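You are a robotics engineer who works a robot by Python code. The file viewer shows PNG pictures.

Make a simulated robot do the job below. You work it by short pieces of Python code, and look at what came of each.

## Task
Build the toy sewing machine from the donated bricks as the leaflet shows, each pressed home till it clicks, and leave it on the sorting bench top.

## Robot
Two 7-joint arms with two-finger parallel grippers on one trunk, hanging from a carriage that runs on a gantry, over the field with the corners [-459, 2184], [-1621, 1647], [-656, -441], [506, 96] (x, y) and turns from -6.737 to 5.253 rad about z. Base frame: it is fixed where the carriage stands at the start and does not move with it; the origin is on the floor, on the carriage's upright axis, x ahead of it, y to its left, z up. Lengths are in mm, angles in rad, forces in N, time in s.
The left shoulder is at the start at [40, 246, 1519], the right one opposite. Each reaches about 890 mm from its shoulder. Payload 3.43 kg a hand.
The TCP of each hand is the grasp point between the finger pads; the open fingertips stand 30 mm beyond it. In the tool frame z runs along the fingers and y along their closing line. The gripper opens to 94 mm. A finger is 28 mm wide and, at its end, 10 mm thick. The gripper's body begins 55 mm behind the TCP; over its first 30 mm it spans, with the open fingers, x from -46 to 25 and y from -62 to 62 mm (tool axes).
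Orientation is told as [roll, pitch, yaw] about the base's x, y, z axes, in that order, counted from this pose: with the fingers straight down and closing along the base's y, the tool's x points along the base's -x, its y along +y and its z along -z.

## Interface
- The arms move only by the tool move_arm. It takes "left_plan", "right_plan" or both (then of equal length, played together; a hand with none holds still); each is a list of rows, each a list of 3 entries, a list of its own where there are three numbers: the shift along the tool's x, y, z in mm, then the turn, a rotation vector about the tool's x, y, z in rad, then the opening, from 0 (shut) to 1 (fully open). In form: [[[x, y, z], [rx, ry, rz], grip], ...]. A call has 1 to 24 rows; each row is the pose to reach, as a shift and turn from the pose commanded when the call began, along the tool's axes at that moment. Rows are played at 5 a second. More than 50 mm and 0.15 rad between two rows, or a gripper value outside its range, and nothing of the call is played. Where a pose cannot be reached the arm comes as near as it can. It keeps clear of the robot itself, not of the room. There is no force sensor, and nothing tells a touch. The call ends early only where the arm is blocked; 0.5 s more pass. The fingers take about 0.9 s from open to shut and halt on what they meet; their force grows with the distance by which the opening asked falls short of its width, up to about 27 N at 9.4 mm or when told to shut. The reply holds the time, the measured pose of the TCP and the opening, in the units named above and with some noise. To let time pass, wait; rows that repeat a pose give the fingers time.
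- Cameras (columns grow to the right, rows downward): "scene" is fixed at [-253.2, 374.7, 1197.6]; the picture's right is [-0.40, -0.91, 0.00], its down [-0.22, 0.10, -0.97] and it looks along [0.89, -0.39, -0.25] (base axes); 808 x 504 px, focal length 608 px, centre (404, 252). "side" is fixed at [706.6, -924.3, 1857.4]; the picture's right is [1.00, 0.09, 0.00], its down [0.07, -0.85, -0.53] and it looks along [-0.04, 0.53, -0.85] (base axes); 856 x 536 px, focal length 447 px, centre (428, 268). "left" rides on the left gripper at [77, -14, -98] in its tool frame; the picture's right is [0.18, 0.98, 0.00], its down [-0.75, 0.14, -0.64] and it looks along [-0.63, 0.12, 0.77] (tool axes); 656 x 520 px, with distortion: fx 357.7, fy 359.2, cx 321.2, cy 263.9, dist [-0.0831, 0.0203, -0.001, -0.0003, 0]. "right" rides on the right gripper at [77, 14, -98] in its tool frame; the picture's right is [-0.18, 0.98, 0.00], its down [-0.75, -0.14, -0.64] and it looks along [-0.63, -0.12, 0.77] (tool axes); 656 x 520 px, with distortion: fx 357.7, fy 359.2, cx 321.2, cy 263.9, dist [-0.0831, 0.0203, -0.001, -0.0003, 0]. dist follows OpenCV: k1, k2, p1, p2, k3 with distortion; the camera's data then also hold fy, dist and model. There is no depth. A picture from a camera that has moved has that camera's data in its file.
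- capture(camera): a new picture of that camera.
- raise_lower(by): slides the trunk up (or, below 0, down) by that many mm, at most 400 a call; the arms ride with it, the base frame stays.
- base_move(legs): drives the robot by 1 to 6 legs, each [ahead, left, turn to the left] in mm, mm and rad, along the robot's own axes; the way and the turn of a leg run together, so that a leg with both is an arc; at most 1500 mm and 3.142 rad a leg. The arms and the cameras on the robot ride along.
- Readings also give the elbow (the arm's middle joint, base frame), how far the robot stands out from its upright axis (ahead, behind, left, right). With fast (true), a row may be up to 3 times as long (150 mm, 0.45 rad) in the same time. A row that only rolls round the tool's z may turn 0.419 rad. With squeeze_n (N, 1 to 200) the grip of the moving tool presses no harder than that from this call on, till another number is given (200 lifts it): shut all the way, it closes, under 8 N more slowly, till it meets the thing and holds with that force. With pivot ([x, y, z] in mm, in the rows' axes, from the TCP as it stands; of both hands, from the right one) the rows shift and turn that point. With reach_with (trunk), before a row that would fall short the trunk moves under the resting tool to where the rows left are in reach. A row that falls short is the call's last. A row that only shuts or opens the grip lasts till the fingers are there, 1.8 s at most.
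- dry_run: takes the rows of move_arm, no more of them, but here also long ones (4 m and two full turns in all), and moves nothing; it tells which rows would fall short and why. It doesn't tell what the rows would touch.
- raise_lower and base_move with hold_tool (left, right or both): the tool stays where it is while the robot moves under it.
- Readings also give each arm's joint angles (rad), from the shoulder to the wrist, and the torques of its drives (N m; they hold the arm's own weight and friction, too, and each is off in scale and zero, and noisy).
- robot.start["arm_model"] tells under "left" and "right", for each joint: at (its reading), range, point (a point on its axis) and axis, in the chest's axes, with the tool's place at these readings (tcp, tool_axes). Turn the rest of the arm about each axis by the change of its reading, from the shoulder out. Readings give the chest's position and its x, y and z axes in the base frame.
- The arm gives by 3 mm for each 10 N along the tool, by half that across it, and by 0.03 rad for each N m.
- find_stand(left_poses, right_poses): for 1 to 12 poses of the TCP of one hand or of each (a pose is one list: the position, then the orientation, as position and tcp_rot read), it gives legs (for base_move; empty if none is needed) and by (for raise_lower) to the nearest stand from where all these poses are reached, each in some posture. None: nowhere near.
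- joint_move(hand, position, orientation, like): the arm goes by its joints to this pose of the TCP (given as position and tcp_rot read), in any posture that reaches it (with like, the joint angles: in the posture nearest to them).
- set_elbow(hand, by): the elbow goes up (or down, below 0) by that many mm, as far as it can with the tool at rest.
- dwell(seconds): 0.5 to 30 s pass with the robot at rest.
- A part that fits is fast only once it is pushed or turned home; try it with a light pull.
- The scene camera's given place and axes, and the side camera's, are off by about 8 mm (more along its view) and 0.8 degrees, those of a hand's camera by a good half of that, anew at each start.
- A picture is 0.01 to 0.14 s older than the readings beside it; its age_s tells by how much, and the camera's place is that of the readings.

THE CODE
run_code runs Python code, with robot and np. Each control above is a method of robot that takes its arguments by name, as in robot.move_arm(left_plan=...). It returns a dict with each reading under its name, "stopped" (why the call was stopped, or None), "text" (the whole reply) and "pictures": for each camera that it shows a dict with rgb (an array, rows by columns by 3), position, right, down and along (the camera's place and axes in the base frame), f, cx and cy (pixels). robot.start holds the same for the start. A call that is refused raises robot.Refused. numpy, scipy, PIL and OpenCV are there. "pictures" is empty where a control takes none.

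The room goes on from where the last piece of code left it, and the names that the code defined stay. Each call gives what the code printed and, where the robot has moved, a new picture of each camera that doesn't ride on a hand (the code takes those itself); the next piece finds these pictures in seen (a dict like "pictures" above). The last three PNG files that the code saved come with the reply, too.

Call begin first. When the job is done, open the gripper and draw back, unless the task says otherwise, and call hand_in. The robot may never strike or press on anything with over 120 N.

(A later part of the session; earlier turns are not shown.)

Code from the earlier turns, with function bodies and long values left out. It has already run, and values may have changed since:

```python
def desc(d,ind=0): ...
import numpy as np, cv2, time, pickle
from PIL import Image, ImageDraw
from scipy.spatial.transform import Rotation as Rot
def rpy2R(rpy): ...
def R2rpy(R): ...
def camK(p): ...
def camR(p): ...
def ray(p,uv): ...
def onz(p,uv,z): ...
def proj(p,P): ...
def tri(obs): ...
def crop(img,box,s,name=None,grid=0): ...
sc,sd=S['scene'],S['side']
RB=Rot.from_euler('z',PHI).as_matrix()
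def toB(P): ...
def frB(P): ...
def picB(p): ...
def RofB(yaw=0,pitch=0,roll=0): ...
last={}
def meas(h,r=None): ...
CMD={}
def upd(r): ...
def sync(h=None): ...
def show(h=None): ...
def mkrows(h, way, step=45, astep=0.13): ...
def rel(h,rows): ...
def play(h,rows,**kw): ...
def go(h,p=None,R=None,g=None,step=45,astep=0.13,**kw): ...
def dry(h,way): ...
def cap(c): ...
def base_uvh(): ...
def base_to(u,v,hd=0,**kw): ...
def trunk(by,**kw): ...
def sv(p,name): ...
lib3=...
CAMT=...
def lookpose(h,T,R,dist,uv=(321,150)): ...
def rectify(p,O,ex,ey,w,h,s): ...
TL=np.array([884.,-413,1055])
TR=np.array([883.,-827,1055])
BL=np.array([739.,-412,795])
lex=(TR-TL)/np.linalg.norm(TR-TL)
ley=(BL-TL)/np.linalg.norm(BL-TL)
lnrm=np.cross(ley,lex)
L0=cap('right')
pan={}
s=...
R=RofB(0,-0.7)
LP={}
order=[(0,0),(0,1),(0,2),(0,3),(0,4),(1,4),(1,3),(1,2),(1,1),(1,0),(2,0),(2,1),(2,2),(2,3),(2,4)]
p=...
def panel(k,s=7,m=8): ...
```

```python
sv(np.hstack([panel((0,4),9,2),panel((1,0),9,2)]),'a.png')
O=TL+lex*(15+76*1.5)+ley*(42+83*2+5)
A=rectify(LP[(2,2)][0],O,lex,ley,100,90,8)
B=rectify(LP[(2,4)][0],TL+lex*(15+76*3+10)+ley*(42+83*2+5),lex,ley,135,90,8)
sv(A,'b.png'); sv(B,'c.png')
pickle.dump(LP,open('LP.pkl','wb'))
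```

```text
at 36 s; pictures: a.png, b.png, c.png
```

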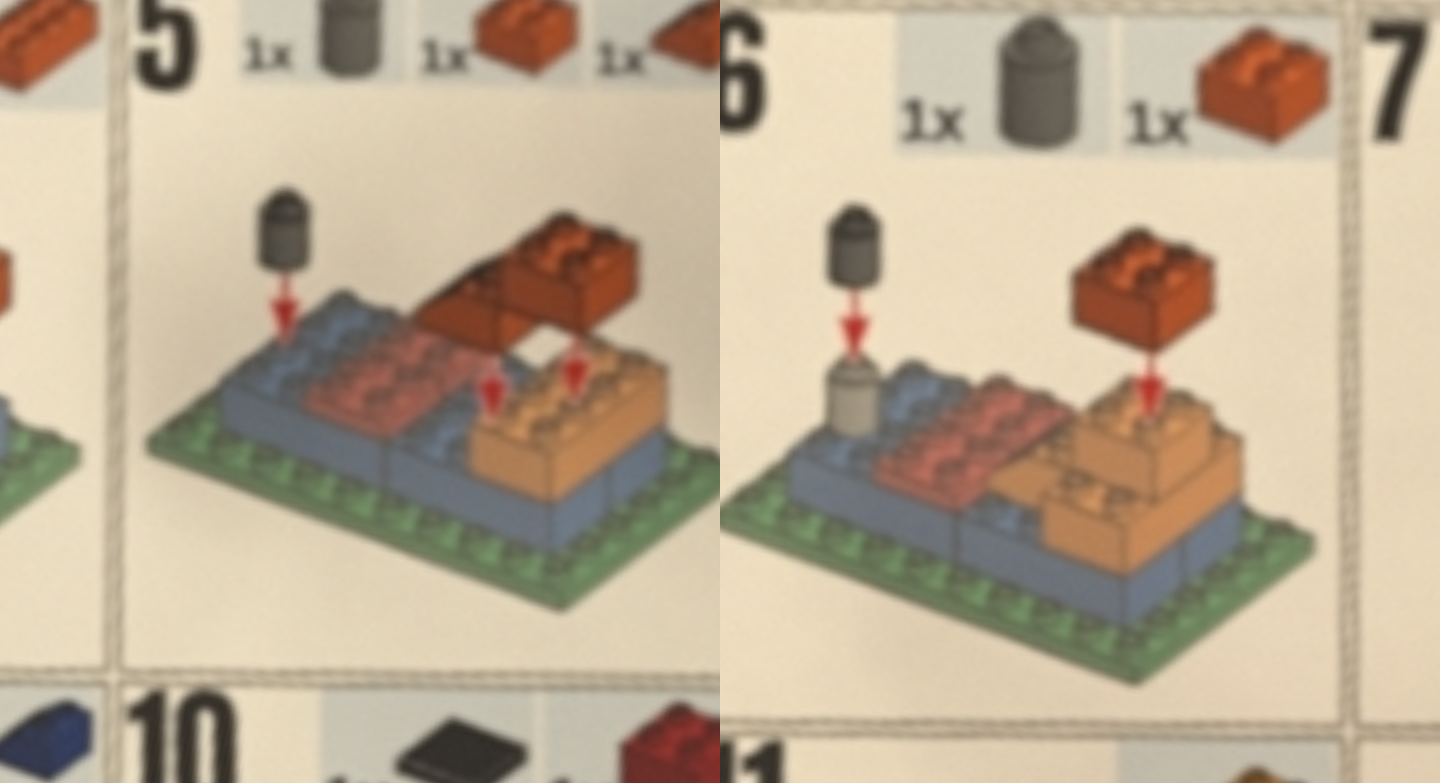

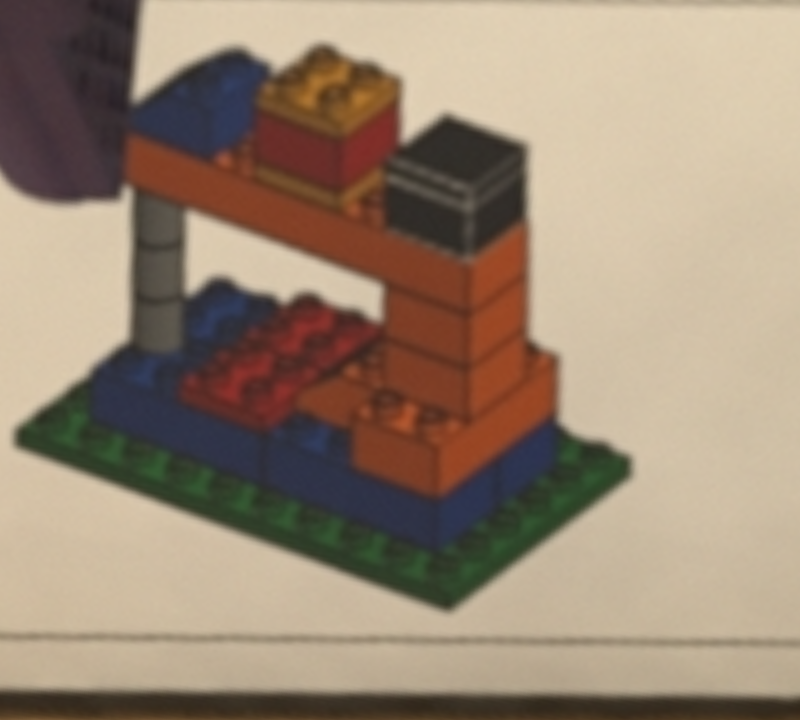

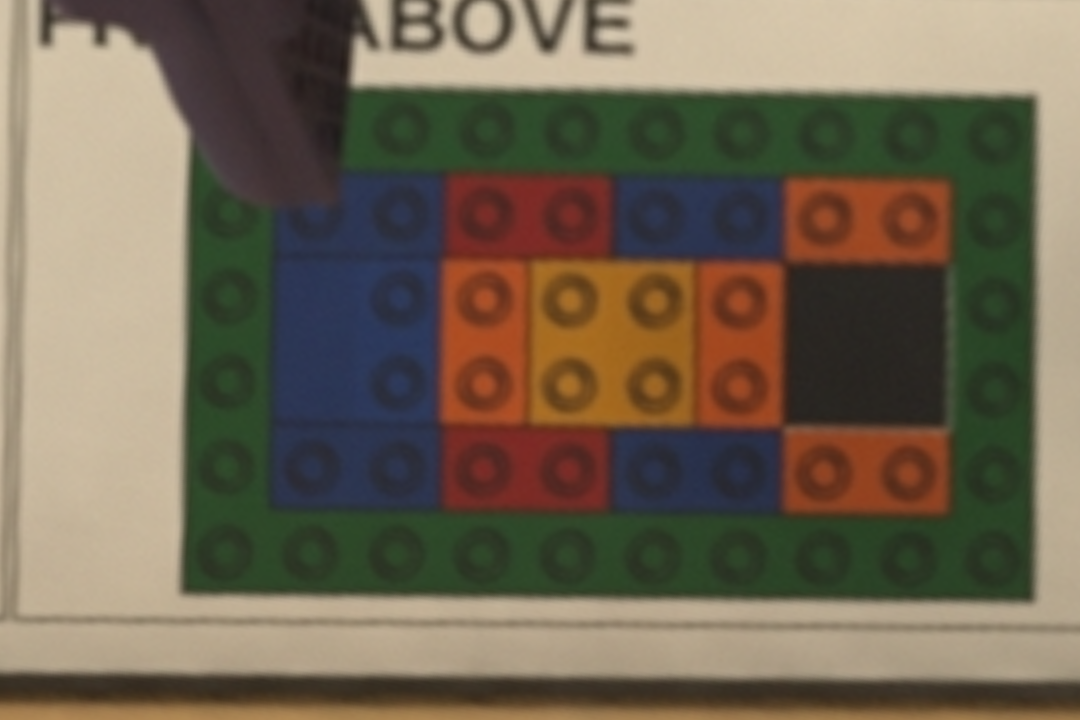

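```python
print(dry('left',[([600,150,1010],RofB(0.3))]))
go('left',[600,150,1010],RofB(0.3))
print(dry('right',[([620,-620,1000],RofB(0))]))
go('right',[620,-620,1000],RofB(0))
base_to(250,-120,0,hold_tool='right'); show(); print(base_uvh(),last['chest position'])
for p in ([560,-930,930],[620,-930,900],[520,-1000,830],[420,-900,830],[600,-930,830]):
    print(p,dry('right',[(p,RofB(0))]))
```

```text
left hand would fall short: row 1 (row 1: the arm would meet the robot's body; short by 193.0 mm and 0.262 rad; another posture of the arm reaches the last pose; with reach_with the robot looks for a place from which the rows are in reach)
["left hand out of reach, approached as far as the arm can: row 1 (row 1: the arm would meet the robot's body; short by 14.0 mm and 0.017 rad)"]
Traceback (most recent call last):
  File "code8", line 3, in <module>
    go('left',[600,150,1010],RofB(0.3))
    ~~^^^^^^^^^^^^^^^^^^^^^^^^^^^^^^^^^
RuntimeError: short
at 37 s; pictures: scene, side
```

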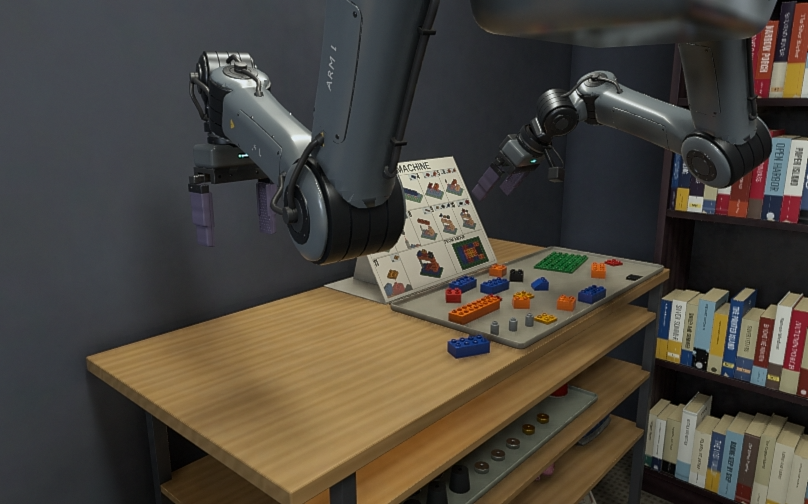

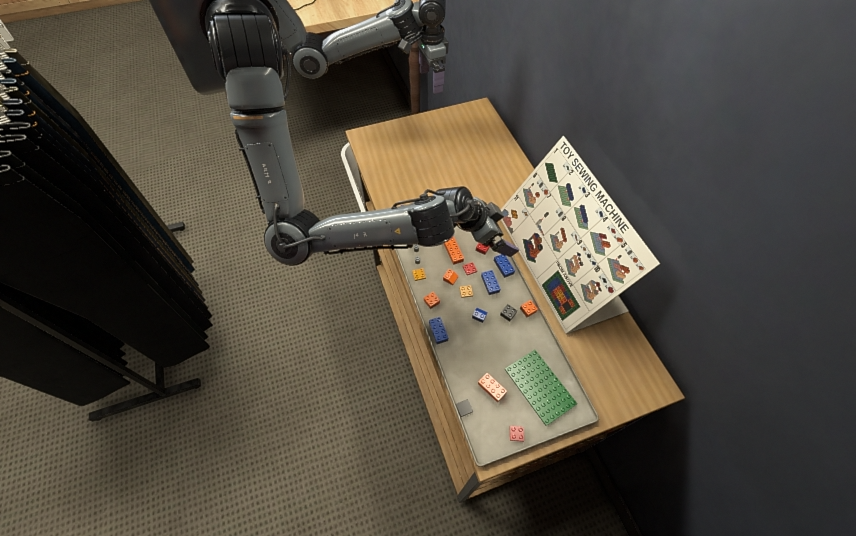

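```python
lib4=r'''
def check(h,rows):
    # dry run over up to 24 poses sampled from the rows
    idx=np.unique(np.round(np.linspace(0,len(rows)-1,min(24,len(rows)))).astype(int))
    t=robot.dry_run(**{h+'_plan':rel(h,[rows[i] for i in idx])})['text']
    return t
def go(h,p=None,R=None,g=None,step=45,astep=0.13,chk=True,**kw):
    rows=mkrows(h,[(p,R,g)],step,astep)
    if chk:
        t=check(h,rows)
        if 'every row is in reach' not in t: raise RuntimeError('dry: '+t)
    return play(h,rows,**kw)
def goway(h,way,step=45,astep=0.13,**kw):
    rows=mkrows(h,way,step,astep)
    t=check(h,rows)
    if 'every row is in reach' not in t: raise RuntimeError('dry: '+t)
    return play(h,rows,**kw)
AM=robot.start['arm_model']
def fk(h,q,full=False):
    m=AM[h]; T=np.eye(4); pts=[]; axs=[]
    for i in range(7):
        a=np.array(m['axis'][i]); a=a/np.linalg.norm(a); pt=np.array(m['point'][i])
        pts.append(T[:3,:3]@pt+T[:3,3]); axs.append(T[:3,:3]@a)
        Ri=Rot.from_rotvec(a*(q[i]-m['at'][i])).as_matrix(); Ti=np.eye(4); Ti[:3,:3]=Ri; Ti[:3,3]=pt-Ri@pt
        T=T@Ti
    p=T[:3,:3]@np.array(m['tcp'])+T[:3,3]; R=T[:3,:3]@np.array(m['tool_axes']).T
    return (p,R,np.array(pts),np.array(axs)) if full else (p,R)
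def chestB(r=None):
    r=r or last
    return toB(r['chest position']), RB.T@np.array(r['chest axes']).T
def jac(h,r=None):
    r=r or last
    p,R,pts,axs=fk(h,r[h+'_joint angles'],True); c,C=chestB(r)
    Jv=np.array([C@np.cross(axs[i],(p-pts[i])/1000) for i in range(7)]).T
    Jw=np.array([C@axs[i] for i in range(7)]).T
    return np.vstack([Jv,Jw])
'''
open('lib4.py','w').write(lib4); exec(lib4)
for h in ['left','right']:
    p,R=fk(h,last[h+'_joint angles']); c,C=chestB(); print(h,C@p+c,meas(h)[0])
for p,R in [([640,200,1040],RofB(0.4,-0.4)),([600,300,1040],RofB(0.6,-0.4)),([540,400,1040],RofB(0.8,-0.4))]:
    print(check('left',mkrows('left',[(None,RofB(0,-0.3),None),(p,R,None)])))
```

```text
left [ 672.59  -24.35 1028.15] [ 672.13  -25.26 1027.9 ]
right [ 620.61 -619.32 1020.84] [ 619.39 -619.57 1019.9 ]
every row is in reach
every row is in reach
every row is in reach
at 37 s; pictures: scene, side
```

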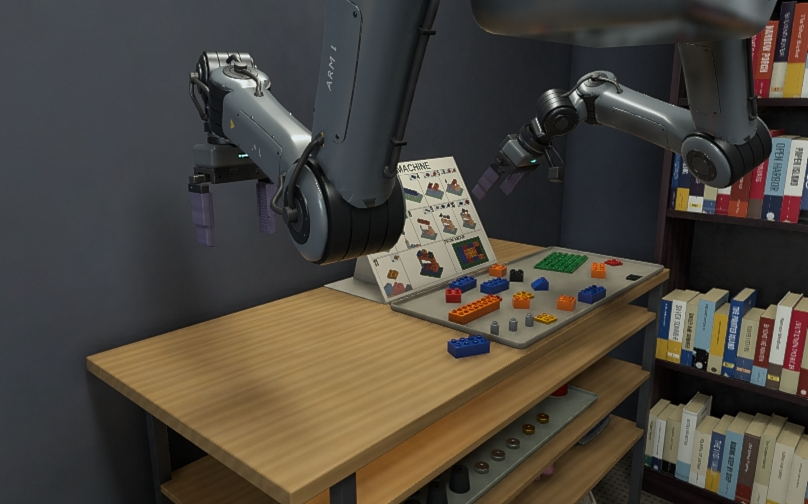

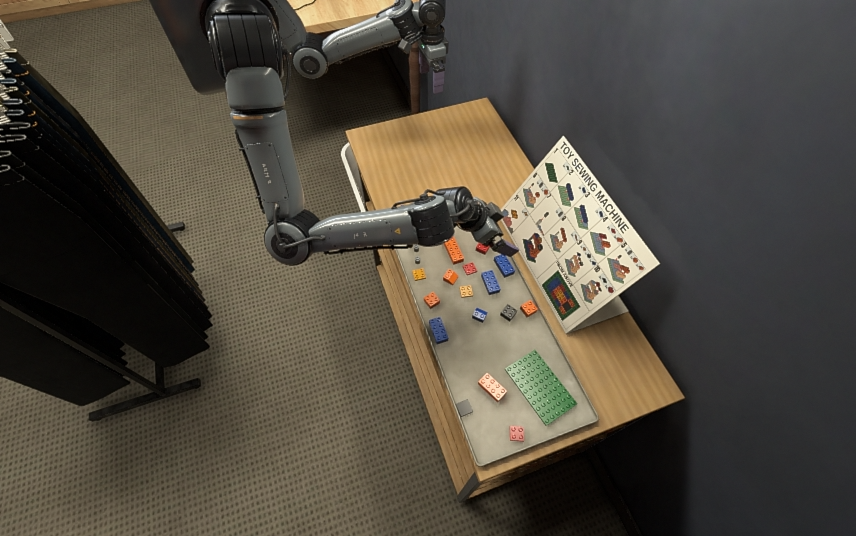

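```python
goway('left',[(None,RofB(0,-0.3),None),([600,300,1040],RofB(0.6,-0.4),None)])
go('right',[600,-650,950],RofB(-0.3,-0.3))
base_to(280,-120,0,hold_tool='right'); show(); print(base_uvh(),last['chest position'])
for p in ([560,-930,930],[620,-930,900],[520,-1000,830],[420,-900,830],[600,-930,830]):
    print(p,check('right',mkrows('right',[(p,RofB(-0.5),None)])))
```

```text
left pos [ 707.9   298.08 1039.7 ] rpy [0.003, -0.398, 0.603] gap 94.1 cmd-meas [0. 0. 0.] q [-0.056, 0.094, 0.342, 2.112, -0.052, -1.707, 0.337]
right pos [ 600.63 -649.68  949.2 ] rpy [0.0, -0.298, -0.3] gap 93.7 cmd-meas [0. 0. 0.] q [-0.408, 0.675, 0.555, 1.848, -1.377, -0.796, 1.499]
(np.float64(278.39067053510604), np.float64(-124.17119053554262), -0.0040000000000000036) [304.6, 7.1, 1402.9]
[560, -930, 930] every row is in reach
[620, -930, 900] right hand would fall short: row 7 (row 7: the arm is stretched; short by 7.0 mm and 0.0 rad; the last pose is in reach with the trunk moved by -50.0 mm; with reach_with the robot looks for a place from which the rows are in reach)
[520, -1000, 830] right hand would fall short: row 8, 9 (row 8: the arm is stretched; short by 25.0 mm and 0.017 rad; the last pose is in reach with the trunk moved by -150.0 mm; with reach_with the robot looks for a place from which the rows are in reach)
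[420, -900, 830] every row is in reach
[600, -930, 830] right hand would fall short: row 7 (row 7: the arm is stretched; short by 32.0 mm and 0.035 rad; the last pose is in reach with the trunk moved by -200.0 mm; with reach_with the robot looks for a place from which the rows are in reach)
at 44 s; pictures: scene, side
```

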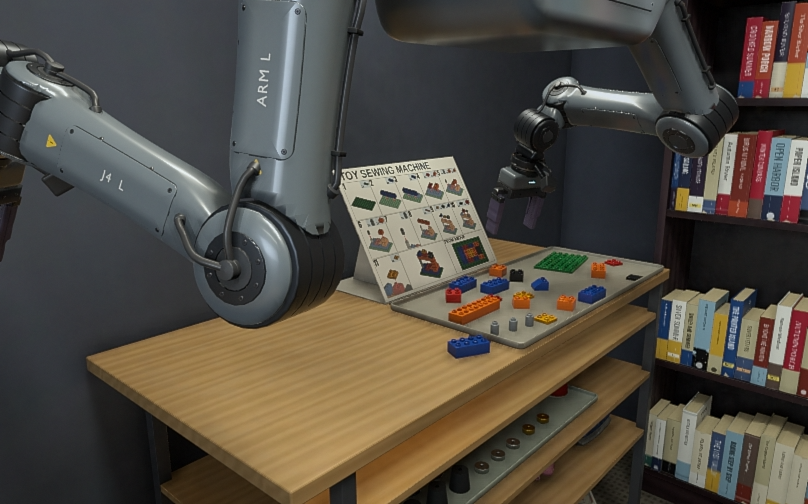

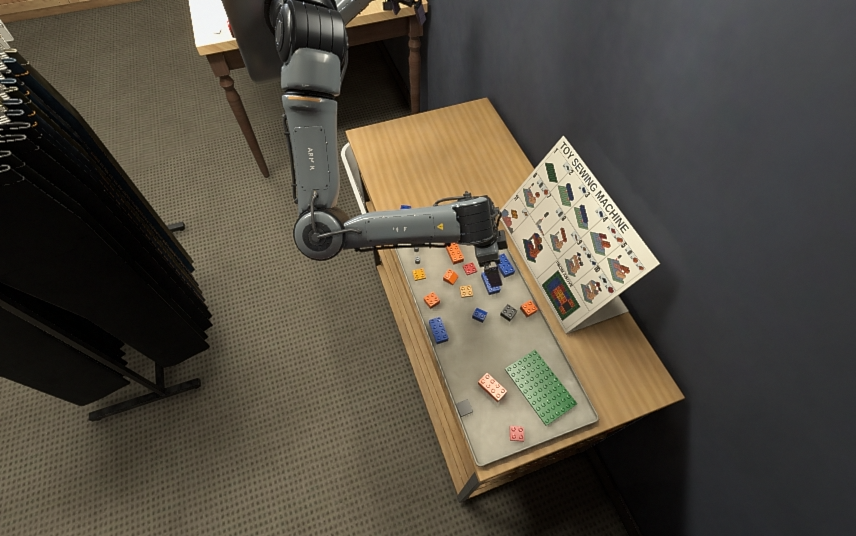

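```python
SV=[]
def snap(h='right',wait=0.5):
    upd(robot.dwell(seconds=wait))
    p=cap(h); p['tool']=meas(h); p['gap']=last[h+'_finger_gap']; p['q']=last[h+'_joint angles']; p['hand']=h
    return p
for T,R in [([560,-650,795],RofB(-0.3,0.1)),([560,-480,795],RofB(0,0.1))]:
    p=lookpose('right',T,R,290,(321,150))
    go('right',p,R); show('right'); SV.append(snap())
sv(SV[0],'a.png'); sv(SV[1],'b.png')
p=SV[1]; tp,tR=p['tool']; print(tR.T@(p['position']-tp), tR.T@camR(p))
```

```text
right pos [ 549.64 -638.67  967.6 ] rpy [-0.003, 0.101, -0.303] gap 93.7 cmd-meas [-0.75 -1.22  0.08] q [-0.429, 1.236, 0.169, 1.813, -1.47, -0.321, 2.007]
right pos [ 547.97 -473.09  968.7 ] rpy [-0.002, 0.098, 0.001] gap 93.7 cmd-meas [-1.56 -0.54 -1.02] q [0.396, 1.239, -0.846, 2.166, -1.466, -0.424, 2.351]
[ 78.52  16.31 -98.69] [[-0.19 -0.75 -0.63]
 [ 0.98 -0.14 -0.12]
 [ 0.   -0.64  0.77]]
at 47 s; pictures: scene, side, a.png, b.png
```

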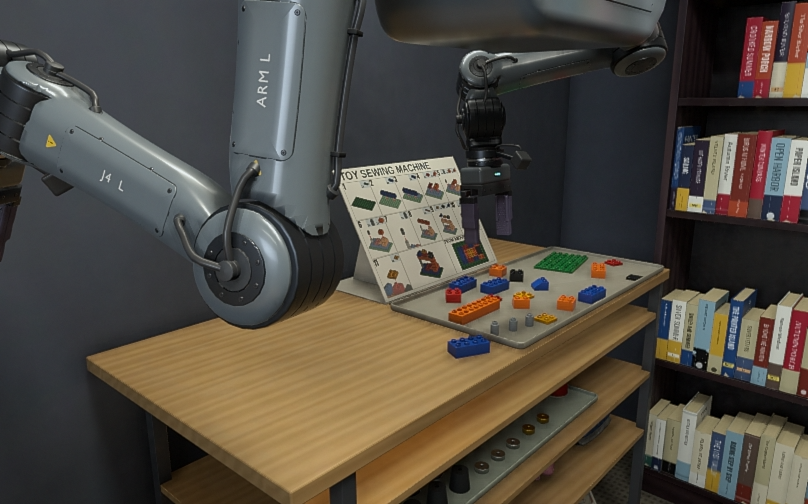

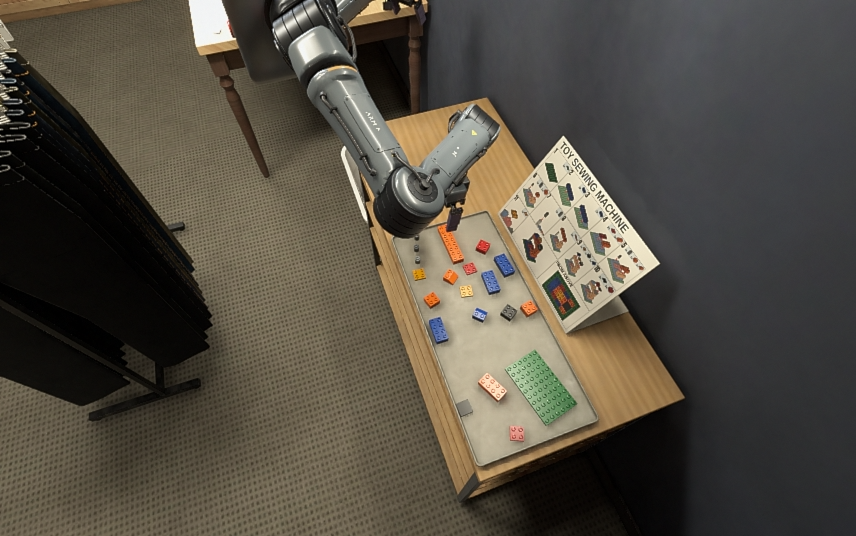

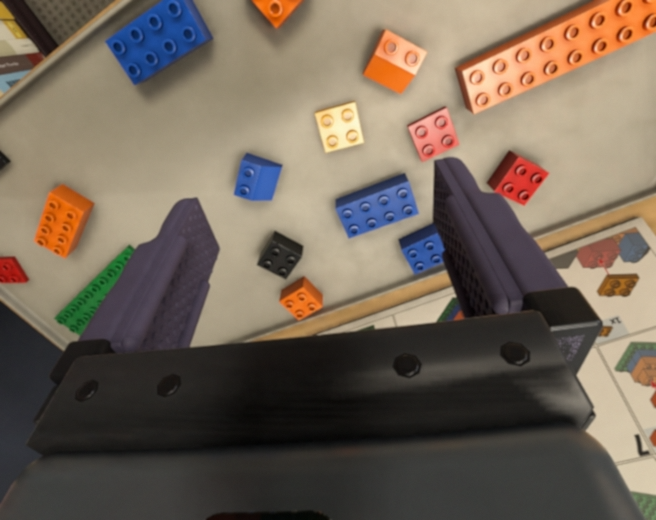

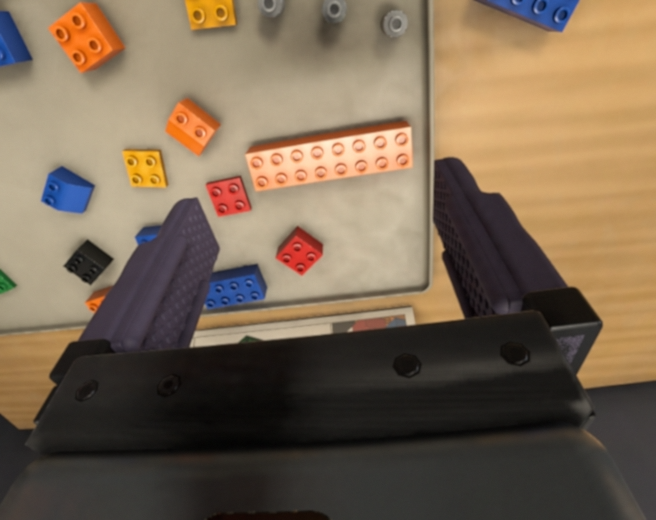

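```python
R=RofB(0,-0.7)
for k in order:
    p=lookpose('right',pan[k],R,200,(321,160)); c=LP[k][0]
    print(k,R.T@(c['position']-p),np.round(Rot.from_matrix(R.T@camR(c)@camR(CAMT['right']).T).as_rotvec()*1000,1))
for i in range(6):
    c=snap(wait=1.0); tp,tR=c['tool']; print(c['position'],tp,tR.T@(c['position']-tp),np.round(Rot.from_matrix(tR.T@camR(c)@camR(CAMT['right']).T).as_rotvec()*1000,1),np.round(Rot.from_matrix(CMD['right'][1].T@camR(c)@camR(CAMT['right']).T).as_rotvec()*1000,1))
c=SV[0]; tp,tR=c['tool']; print(tR.T@(c['position']-tp))
```

```text
(0, 0) [ 75.88  14.83 -97.17] [ 1.  -2.4  1. ]
(0, 1) [ 75.65  15.49 -96.84] [-0.8 -1.7  2.6]
(0, 2) [ 75.55  14.8  -98.85] [ 1.3 -2.3  1.7]
(0, 3) [ 77.09  15.58 -99.76] [ 1.5 -1.7  0.5]
(0, 4) [ 75.18  15.85 -98.28] [ 1.1 -1.8  1.4]
(1, 4) [ 76.    15.34 -98.16] [ 0.3 -2.4  1.6]
(1, 3) [ 77.45  15.55 -98.47] [ 0.7 -1.7  0.8]
(1, 2) [ 76.59  16.16 -99.19] [ 1.6 -0.6  2.4]
(1, 1) [ 75.77  14.73 -99.28] [0.8 0.2 2.8]
(1, 0) [ 75.11  15.24 -97.94] [ 1.  -2.5  0.4]
(2, 0) [ 75.7   14.68 -98.3 ] [ 0.7 -2.7  3. ]
(2, 1) [ 75.66  13.37 -98.13] [ 0.4 -2.7  2.5]
(2, 2) [ 76.04  15.55 -99.23] [ 1.2 -1.6  2.3]
(2, 3) [ 75.49  14.62 -98.37] [ 0.6 -0.8  2.3]
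(2, 4) [ 76.11  16.35 -99.16] [ 0.7 -0.8  2.1]
[ 479.5  -456.53 1074.6 ] [ 548.   -472.77  968.7 ] [ 78.52  16.31 -98.69] [0.5 0.2 2.7] [ 0.6 -1.8  1.7]
[ 479.5  -456.53 1074.6 ] [ 548.09 -472.81  968.7 ] [ 78.61  16.35 -98.68] [0.4 0.1 2.7] [ 0.5 -1.9  1.7]
[ 479.5  -456.53 1074.6 ] [ 548.09 -472.81  968.7 ] [ 78.61  16.35 -98.68] [0.4 0.1 2.7] [ 0.5 -1.9  1.7]
[ 479.5  -456.53 1074.6 ] [ 548.09 -472.81  968.7 ] [ 78.61  16.35 -98.68] [0.4 0.1 2.7] [ 0.5 -1.9  1.7]
[ 479.5  -456.53 1074.6 ] [ 548.09 -472.81  968.7 ] [ 78.61  16.35 -98.68] [0.4 0.1 2.7] [ 0.5 -1.9  1.7]
[ 479.5  -456.53 1074.6 ] [ 548.09 -472.81  968.7 ] [ 78.61  16.35 -98.68] [0.4 0.1 2.7] [ 0.5 -1.9  1.7]
[ 77.11  14.4  -99.98]
at 53 s; pictures: scene, side
```

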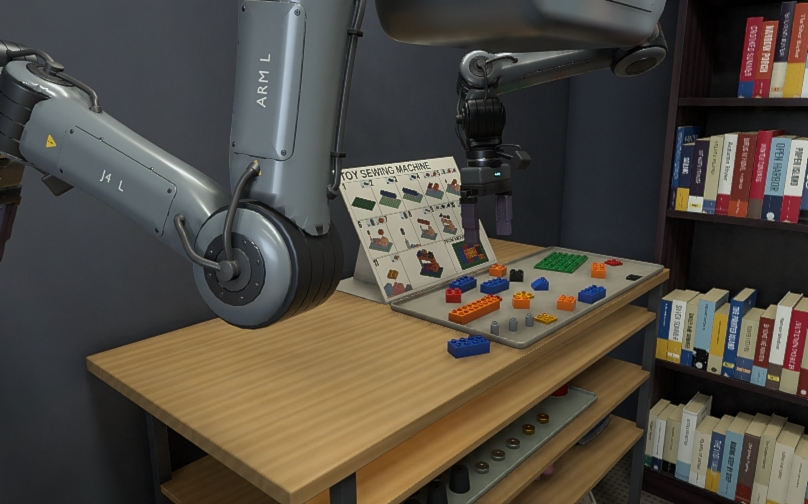

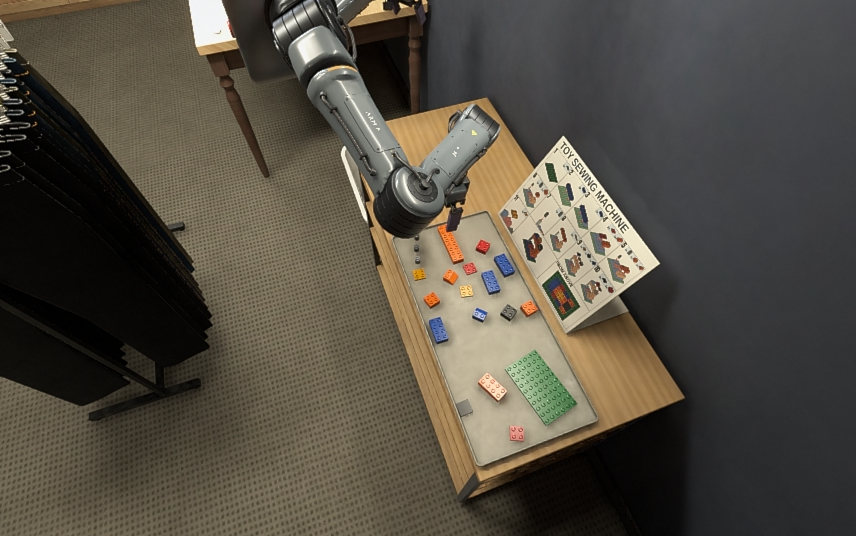

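```python
from scipy.optimize import least_squares
import os; print(os.cpu_count(), cv2.__version__)
# mask of the open gripper in the right camera
MR=np.full((520,656),255,np.uint8)
cv2.fillPoly(MR,[np.array([(0,470),(20,440),(45,370),(60,340),(80,328),(130,242),(155,230),(172,195),(200,190),(226,245),(215,300),(200,340),(455,312),(435,260),(428,152),(465,150),(487,186),(510,190),(570,280),(608,318),(600,420),(656,480),(656,520),(0,520)])],0)
views=[LP[k][0] for k in order]
cmds=[lookpose('right',pan[k],R,200,(321,160)) for k in order]
SS=2.0
def rect_full(p):
    O=TL-10*lex-10*ley
    im=rectify(p,O,lex,ley,440,320,SS); q=dict(p); q['rgb']=MR
    m=rectify(q,O,lex,ley,440,320,SS)>250
    g=cv2.cvtColor(im,cv2.COLOR_RGB2GRAY).astype(np.float32)
    g=cv2.GaussianBlur(g,(0,0),1.2)/(cv2.GaussianBlur(g,(0,0),12)+10)
    return g,cv2.erode(m.astype(np.uint8),np.ones((41,41),np.uint8))>0
RF=[rect_full(p) for p in views]
def track(RF,O,ex,ey,SS,views,hw=14,sr=8,nf=60):
    tracks=[]
    used=np.zeros(RF[0][0].shape,np.uint8)
    for a in np.argsort([-m.sum() for g,m in RF]):
        g,m=RF[a]
        mm=(m&(used==0)).astype(np.uint8); mm[:30]=0; mm[-30:]=0; mm[:,:30]=0; mm[:,-30:]=0
        c=cv2.goodFeaturesToTrack(g,nf,0.03,20,mask=mm,blockSize=9)
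        if c is None: continue
        for x,y in c.reshape(-1,2).astype(int):
            cv2.circle(used,(int(x),int(y)),20,1,-1)
            t=g[y-hw:y+hw+1,x-hw:x+hw+1]; ob=[]
            for b,(g2,m2) in enumerate(RF):
                if not m2[y,x]: continue
                s=cv2.matchTemplate(g2[y-hw-sr:y+hw+sr+1,x-hw-sr:x+hw+sr+1],t,cv2.TM_CCOEFF_NORMED)
                iy,ix=np.unravel_index(s.argmax(),s.shape)
                if s.max()<0.9 or min(iy,ix)==0 or max(iy,ix)==2*sr: continue
                W=np.array([[1,0,ix],[0,1,iy]],np.float32)
                try: cc,W=cv2.findTransformECC(t,g2[y-hw-sr:y+hw+sr+1,x-hw-sr:x+hw+sr+1].copy(),W,cv2.MOTION_TRANSLATION,(3,30,1e-4),None,1)
                except cv2.error: continue
                P=O+ex*(x+W[0,2]-sr+.5)/SS+ey*(y+W[1,2]-sr+.5)/SS
                ob.append((b,proj(views[b],P)))
            if len(ob)>=3: tracks.append((O+ex*(x+.5)/SS+ey*(y+.5)/SS,ob))
    return tracks
tr=track(RF,TL-10*lex-10*ley,lex,ley,SS,views)
print(len(tr),sum(len(o) for _,o in tr))
vi=np.array([b for _,o in tr for b,_ in o]); ti=np.array([i for i,(_,o) in enumerate(tr) for _ in o]); uv=np.array([u for _,o in tr for _,u in o])
nrm=ray(dict(CAMT['right'],right=[1,0,0],down=[0,1,0],along=[0,0,1]),uv)
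C0=np.array([c+R@CAMT['right']['position'] for c in cmds]); RC0=R@camR(CAMT['right'])
def res(x,full=False):
    d=x[3:].reshape(-1,6); n=lnrm+x[0]*lex+x[1]*ley; n/=np.linalg.norm(n); o=TL+x[2]*lnrm
    Rs=Rot.from_rotvec(d[:,3:]/1000).as_matrix()@RC0; Cs=C0+d[:,:3]
    v=np.einsum('nij,nj->ni',Rs[vi],nrm); t=((o-Cs[vi])@n)/(v@n); P=Cs[vi]+v*t[:,None]
    w=(200/t)**2*(-(v@n))
    M=np.array([np.bincount(ti,P[:,k]*w*w)/np.bincount(ti,w*w) for k in range(3)]).T
    e=(P-M[ti])*w[:,None]
    if full: return e
    return np.r_[(e@lex)/0.08,(e@ley)/0.08,d[:,:3].ravel()/2,(d[:,3:]-d[:,3:].mean(0)).ravel()/3,d[:,3:].mean(0)/20]
s=least_squares(res,np.zeros(3+6*15),loss='soft_l1')
d=s.x[3:].reshape(-1,6); print(s.x[:3],np.median(np.linalg.norm(res(s.x,True),axis=1)))
rep=np.array([v['position'] for v in views])-C0
print(np.c_[d-d.mean(0),rep-rep.mean(0)]); print(d.mean(0),d.std(0))
```

```text
2 4.12.0
7 22
[-0.04 -0.   -6.23] 0.021533343315659318
[[-0.1   0.48 -0.39  0.64 -0.03 -1.03  0.9  -0.38 -0.96]
 [ 0.69  0.9  -2.83  2.07  0.48 -0.51  1.29  0.28 -1.06]
 [-1.34  0.34 -3.4  -0.48  1.01  0.49  0.06 -0.41  0.54]
 [ 2.36 -1.63  4.87  0.03 -1.09 -0.79 -1.7   0.37  0.24]
 [ 0.    0.02  0.03 -0.    0.03 -0.    0.72  0.64  0.34]
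 [ 0.    0.02  0.03 -0.    0.03 -0.    0.17  0.13 -0.27]
 [-0.14 -0.06 -4.29 -0.63  0.95  0.02 -1.14  0.34 -0.97]
 [-1.02  0.45 -0.58 -0.75  0.46  1.97 -0.95  0.95  0.13]
 [-2.22 -0.3   1.83 -1.4  -0.37  0.3  -0.37 -0.48  0.73]
 [ 1.01  0.33  2.01  0.05 -0.76  0.12  0.99  0.03  0.13]
 [ 0.    0.02  0.03 -0.    0.03 -0.    0.31 -0.53  0.02]
 [ 0.    0.02  0.03 -0.    0.03 -0.    0.44 -1.84 -0.08]
 [ 0.74 -0.63  2.61  0.47 -0.81 -0.55 -0.56  0.34  0.52]
 [ 0.    0.02  0.03 -0.    0.03 -0.    0.42 -0.59  0.22]
 [ 0.    0.02  0.03 -0.    0.03 -0.   -0.56  1.14  0.42]]
[ -0.    -0.02  -0.03  -9.03 -29.21  -8.35] [1.01 0.55 2.26 0.73 0.57 0.66]
at 53 s; pictures: none, as the robot has not moved
```

```python
im=np.vstack([np.hstack([np.clip(RF[i][0]*RF[i][1]*180,0,255).astype(np.uint8) for i in r]) for r in [(1,7),(6,12)]])
Image.fromarray(im).resize((1320,960)).save('a.png')
```

```text
at 53 s; pictures: a.png
```

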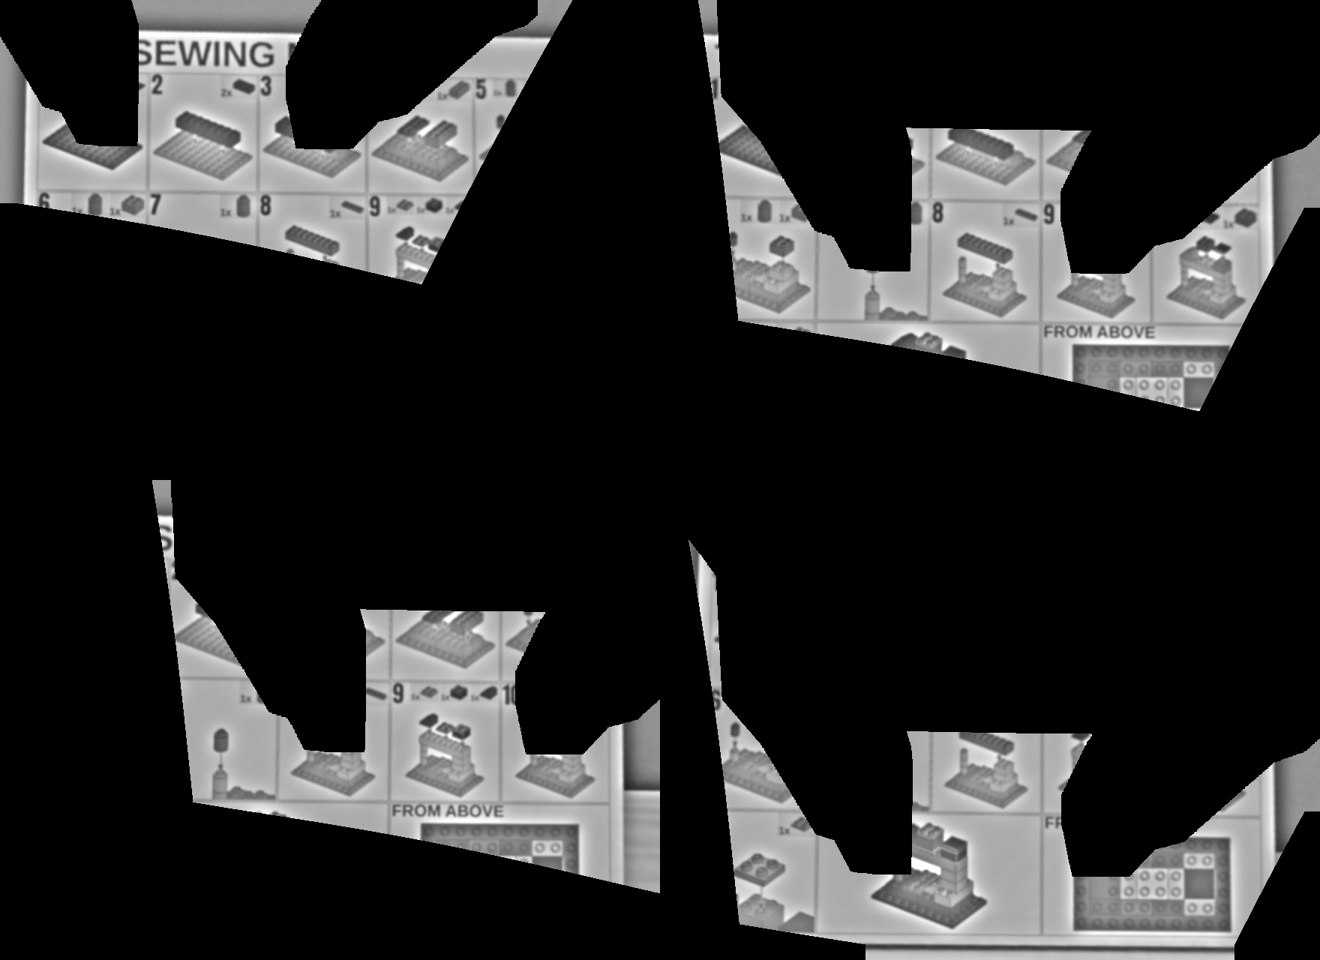

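```python
def track(RF,O,ex,ey,SS,views,hw=14,sr=8,nf=60,thr=0.9):
    tracks=[]; bd=hw+sr+2
    used=np.zeros(RF[0][0].shape,np.uint8)
    for a in np.argsort([-m.sum() for g,m in RF]):
        g,m=RF[a]
        mm=(m&(used==0)).astype(np.uint8); mm[:bd]=0; mm[-bd:]=0; mm[:,:bd]=0; mm[:,-bd:]=0
        c=cv2.goodFeaturesToTrack(g,nf,0.03,20,mask=mm,blockSize=9)
        if c is None: continue
        for x,y in c.reshape(-1,2).astype(int):
            cv2.circle(used,(int(x),int(y)),20,1,-1)
            t=g[y-hw:y+hw+1,x-hw:x+hw+1]; ob=[]
            for b,(g2,m2) in enumerate(RF):
                if not m2[y,x]: continue
                win=g2[y-hw-sr:y+hw+sr+1,x-hw-sr:x+hw+sr+1].copy()
                s=cv2.matchTemplate(win,t,cv2.TM_CCOEFF_NORMED)
                iy,ix=np.unravel_index(s.argmax(),s.shape)
                if s.max()<thr or min(iy,ix)==0 or max(iy,ix)==2*sr: continue
                W=np.array([[1,0,ix],[0,1,iy]],np.float32)
                try: cc,W=cv2.findTransformECC(t.copy(),win,W,cv2.MOTION_TRANSLATION,(3,30,1e-4),None,1)
                except cv2.error: continue
                P=O+ex*(x+W[0,2]-sr+.5)/SS+ey*(y+W[1,2]-sr+.5)/SS
                ob.append((b,proj(views[b],P)))
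            if len(ob)>=2: tracks.append((O+ex*(x+.5)/SS+ey*(y+.5)/SS,ob))
    return tracks
for it in range(2):
    RF=[rect_full(p) for p in views]
    tr=track(RF,TL-10*lex-10*ley,lex,ley,SS,views,sr=24 if it==0 else 8)
    print(len(tr),sum(len(o) for _,o in tr))
    vi=np.array([b for _,o in tr for b,_ in o]); ti=np.array([i for i,(_,o) in enumerate(tr) for _ in o]); uv=np.array([u for _,o in tr for _,u in o])
    nrm=ray(dict(CAMT['right'],right=[1,0,0],down=[0,1,0],along=[0,0,1]),uv)
    s=least_squares(res,np.zeros(3+6*15),loss='soft_l1',max_nfev=60)
    d=s.x[3:].reshape(-1,6); print(s.x[:3],np.median(np.linalg.norm(res(s.x,True),axis=1)))
    if it==0:
        P=np.array([tri([(views[b],u) for b,u in o])[0] for _,o in tr if len(o)>=4])
        A=np.c_[(P-TL)@lex,(P-TL)@ley,np.ones(len(P))]; h=(P-TL)@lnrm
        k=least_squares(lambda k:A@k-h,[0,0,0],loss='soft_l1').x; print(k*[1000,1000,1])
        TL=TL+k[2]*lnrm; lex=lex+k[0]*lnrm; ley=ley+k[1]*lnrm; lex/=np.linalg.norm(lex); ley-=lex*(ley@lex); ley/=np.linalg.norm(ley); lnrm=np.cross(ley,lex)
print(np.c_[d-d.mean(0),rep-rep.mean(0)]); print(d.mean(0),d.std(0))
```

```text
391 1369
[   0.01    0.25 -200.33] 0.014217715515650278
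[-11.31  19.04 -17.47]
370 1602
[-0.    0.   -2.44] 0.017654306604973934
[[ 0.68  1.35 -0.17 -0.15 -0.27 -0.11  0.9  -0.38 -0.96]
 [ 0.4   0.73  0.97  0.22 -0.5   0.14  1.29  0.28 -1.06]
 [ 0.9  -0.4   1.77  0.04 -0.09  0.25  0.06 -0.41  0.54]
 [ 0.36 -0.01  0.79 -0.13  0.08  0.16 -1.7   0.37  0.24]
 [ 0.6  -0.78  0.93  0.05  0.08  0.42  0.72  0.64  0.34]
 [ 0.54 -1.45 -0.03 -0.11 -0.03 -0.02  0.17  0.13 -0.27]
 [-0.61 -0.62 -0.92 -0.09  0.11  0.08 -1.14  0.34 -0.97]
 [-0.36  0.58 -0.69  0.12  0.02 -0.18 -0.95  0.95  0.13]
 [-0.12  0.87  0.04  0.2   0.12 -0.09 -0.37 -0.48  0.73]
 [-0.83  0.97 -0.27 -0.18 -0.19 -0.31  0.99  0.03  0.13]
 [-0.72  1.64 -1.43 -0.05  0.21 -0.11  0.31 -0.53  0.02]
 [-0.18  0.06 -0.54 -0.04 -0.03 -0.04  0.44 -1.84 -0.08]
 [ 0.11 -0.26  0.41 -0.16 -0.14 -0.19 -0.56  0.34  0.52]
 [-0.48 -1.22 -0.22  0.11  0.29 -0.12  0.42 -0.59  0.22]
 [-0.29 -1.48 -0.62  0.17  0.35  0.1  -0.56  1.14  0.42]]
[  0.     0.     0.02 -16.84  -9.63   1.95] [0.53 0.97 0.81 0.13 0.21 0.19]
at 53 s; pictures: none, as the robot has not moved
```

```python
sdB=picB(sd)
print(onz(sdB,[(506,368),(534,350),(576,403),(546,425)],800))
go('left',[620,330,1060],RofB(0.8,-0.5))
go('right',[560,-780,960],RofB(-0.8,0)); show()
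base_to(380,-120,0,hold_tool='right'); 
trunk(-110,hold_tool='right'); show(); print(base_uvh(),last['chest position'],toB(last['left_elbow']),toB(last['right_elbow']))
p=snap(); sv(p,'a.png')
```

```text
[[  558.34  -854.16   800.  ]
 [  644.    -835.76   800.  ]
 [  676.4   -987.16   800.  ]
 [  586.77 -1007.68   800.  ]]
left pos [ 620.44  331.23 1058.7 ] rpy [-0.003, -0.499, 0.794] gap 94.1 cmd-meas [-0.44 -1.23  1.3 ] q [-0.314, 0.082, 0.445, 2.354, 0.009, -1.641, 0.431]
right pos [ 559.75 -780.06  958.9 ] rpy [0.002, 0.002, -0.798] gap 93.7 cmd-meas [0.25 0.06 1.1 ] q [0.284, 1.604, -0.934, 1.48, -0.927, 0.089, 2.283]
left pos [719.5  335.79 950.9 ] rpy [-0.0, -0.5, 0.798] gap 94.1 cmd-meas [0. 0. 0.] q [-0.314, 0.084, 0.445, 2.354, 0.01, -1.642, 0.429]
right pos [ 561.67 -778.52  961.  ] rpy [0.0, 0.0, -0.803] gap 93.7 cmd-meas [0. 0. 0.] q [0.243, 2.114, -1.18, 1.868, -0.597, 0.286, 2.421]
(np.float64(381.99357071863426), np.float64(-116.207581205478), 0.0020000000000000018) [394.8, 53.3, 1293.4] [340.08 171.1  962.3 ] [ 397.55 -665.97 1440.8 ]
at 62 s; pictures: scene, side, a.png
```

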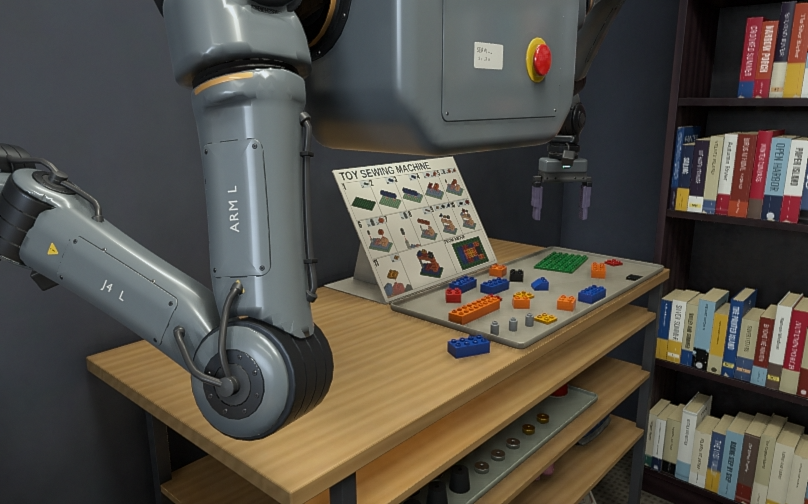

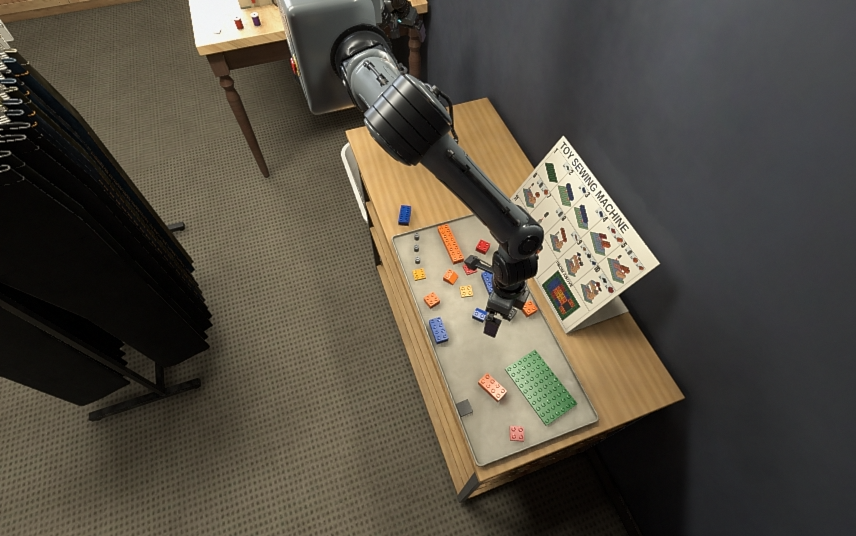

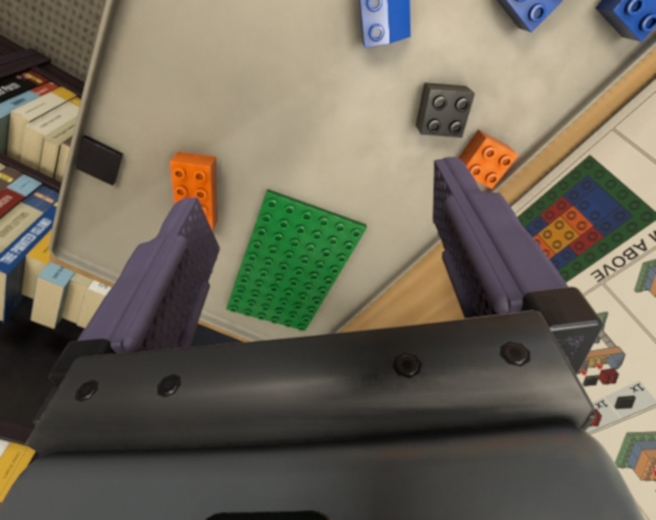

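```python
s=open('lib2.py').read()
def snap(h='right',wait=0.5):
    if wait: upd(robot.dwell(seconds=wait))
    p=cap(h); p['tool']=meas(h); p['cmd']=(CMD[h][0].copy(),CMD[h][1].copy()); p['gap']=last[h+'_finger_gap']; p['q']=last[h+'_joint angles']; p['hand']=h
    p['chest']=chestB(); p['tq']=last[h+'_joint torques']
    return p
PC=np.array([616.,-921,800])
CAL=[]
poses=[(-1.35,0,0,230,(321,150)),(-1.35,0.25,0,230,(321,140)),(-1.35,-0.45,0,220,(321,170)),(-1.35,0,0.35,230,(321,160)),(-1.35,0,-0.35,230,(321,160)),
       (-1.35,0,0,300,(321,120)),(-1.35,0,0,185,(321,180)),(-0.7,0,0,230,(321,140)),(0.1,0,0,250,(321,100)),(0.1,-0.35,0,240,(321,110)),(-0.6,-0.3,0,240,(321,150)),(-2.0,-0.1,0,230,(321,140)),(-2.7,0,0,250,(321,100)),(-1.35,0,0,230,(321,150))]
for yaw,pit,rol,dist,uvv in poses:
    R=RofB(yaw,pit,rol); p=lookpose('right',PC,R,dist,uvv)
    tips=np.array([p+R@np.array([x,y,30.]) for x in(-14,14) for y in (-57,57)])
    if tips[:,2].min()<833: p[2]+=833-tips[:,2].min()
    try:
        go('right',p,R); CAL.append(snap()); print('ok',yaw,pit,rol,p,last['right_joint angles'],last['chest position'][2])
    except RuntimeError as e: print(yaw,pit,rol,str(e)[:150])
def sheet(ps,name,n=4,s=0.5):
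    ims=[cv2.resize(p['rgb'] if isinstance(p,dict) else p,None,fx=s,fy=s,interpolation=cv2.INTER_AREA) for p in ps]
    while len(ims)%n: ims.append(ims[0]*0)
    sv(np.vstack([np.hstack(ims[i:i+n]) for i in range(0,len(ims),n)]),name)
sheet(CAL,'a.png'); crop(CAL[0],(170,0,490,320),4,'b.png')
```

```text
ok -1.35 0 0 [ 616.25 -912.26  914.92] [0.093, 1.62, -0.682, 0.998, -1.082, 0.346, 2.419] 1293.4
ok -1.35 0.25 0 [ 622.81 -946.11  914.2 ] [1.019, 1.131, -2.531, 0.112, -0.576, 1.464, 2.726] 1292.9
-1.35 -0.45 0 dry: right hand would fall short: row 2 (row 2: joint 4 at its end (1 is at the shoulder); short by 10.0 mm and 0.087 rad; another posture of the arm 
-1.35 0 0.35 dry: right hand would fall short: row 3 (row 3: joint 4 at its end (1 is at the shoulder); short by 10.0 mm and 0.087 rad; another posture of the arm 
ok -1.35 0 -0.35 [ 653.54 -898.35  904.67] [1.164, 0.955, -1.873, 0.04, -1.456, 0.309, 2.053] 1294.1
-1.35 0 0 dry: right hand would fall short: row 1, 2, 3 (row 1: joint 4, 5 at its end (1 is at the shoulder); short by 31.0 mm and 0.122 rad; another posture of
-1.35 0 0 dry: right hand would fall short: row 1, 2 (row 1: joint 4, 5 at its end (1 is at the shoulder); short by 16.0 mm and 0.105 rad; another posture of th
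-0.7 0 0 dry: right hand would fall short: row 1, 2, 3, 4, 5, 6 (row 1: joint 4, 5 at its end (1 is at the shoulder); short by 8.0 mm and 0.122 rad; another po
0.1 0 0 dry: right hand would fall short: row 1, 2, 3, 4, 5, 6, 7, 8, 9, 10, 11, 12 (row 1: joint 4, 5 at its end (1 is at the shoulder); short by 5.0 mm and 
0.1 -0.35 0 dry: right hand would fall short: row 1, 2, 3, 4, 5, 6, 7, 8, 9, 10, 11, 12, 13 (row 1: joint 4, 5 at its end (1 is at the shoulder); short by 7.0 mm 
-0.6 -0.3 0 dry: right hand would fall short: row 1, 2, 3, 4, 5, 6, 7, 8 (row 1: joint 4, 5 at its end (1 is at the shoulder); short by 10.0 mm and 0.122 rad; ano
-2.0 -0.1 0 dry: right hand would fall short: row 1, 2, 3, 4, 5, 6 (row 1: joint 4, 5 at its end (1 is at the shoulder); short by 6.0 mm and 0.105 rad; another po
-2.7 0 0 dry: right hand would fall short: row 4, 5, 6, 7, 8, 9, 10, 11 (row 4: joint 4, 5 at its end (1 is at the shoulder); short by 4.0 mm and 0.07 rad; ano
-1.35 0 0 dry: right hand would fall short: row 1, 2, 3 (row 1: joint 4, 5 at its end (1 is at the shoulder); short by 14.0 mm and 0.122 rad; another posture of
at 71 s; pictures: scene, side, a.png, b.png
```

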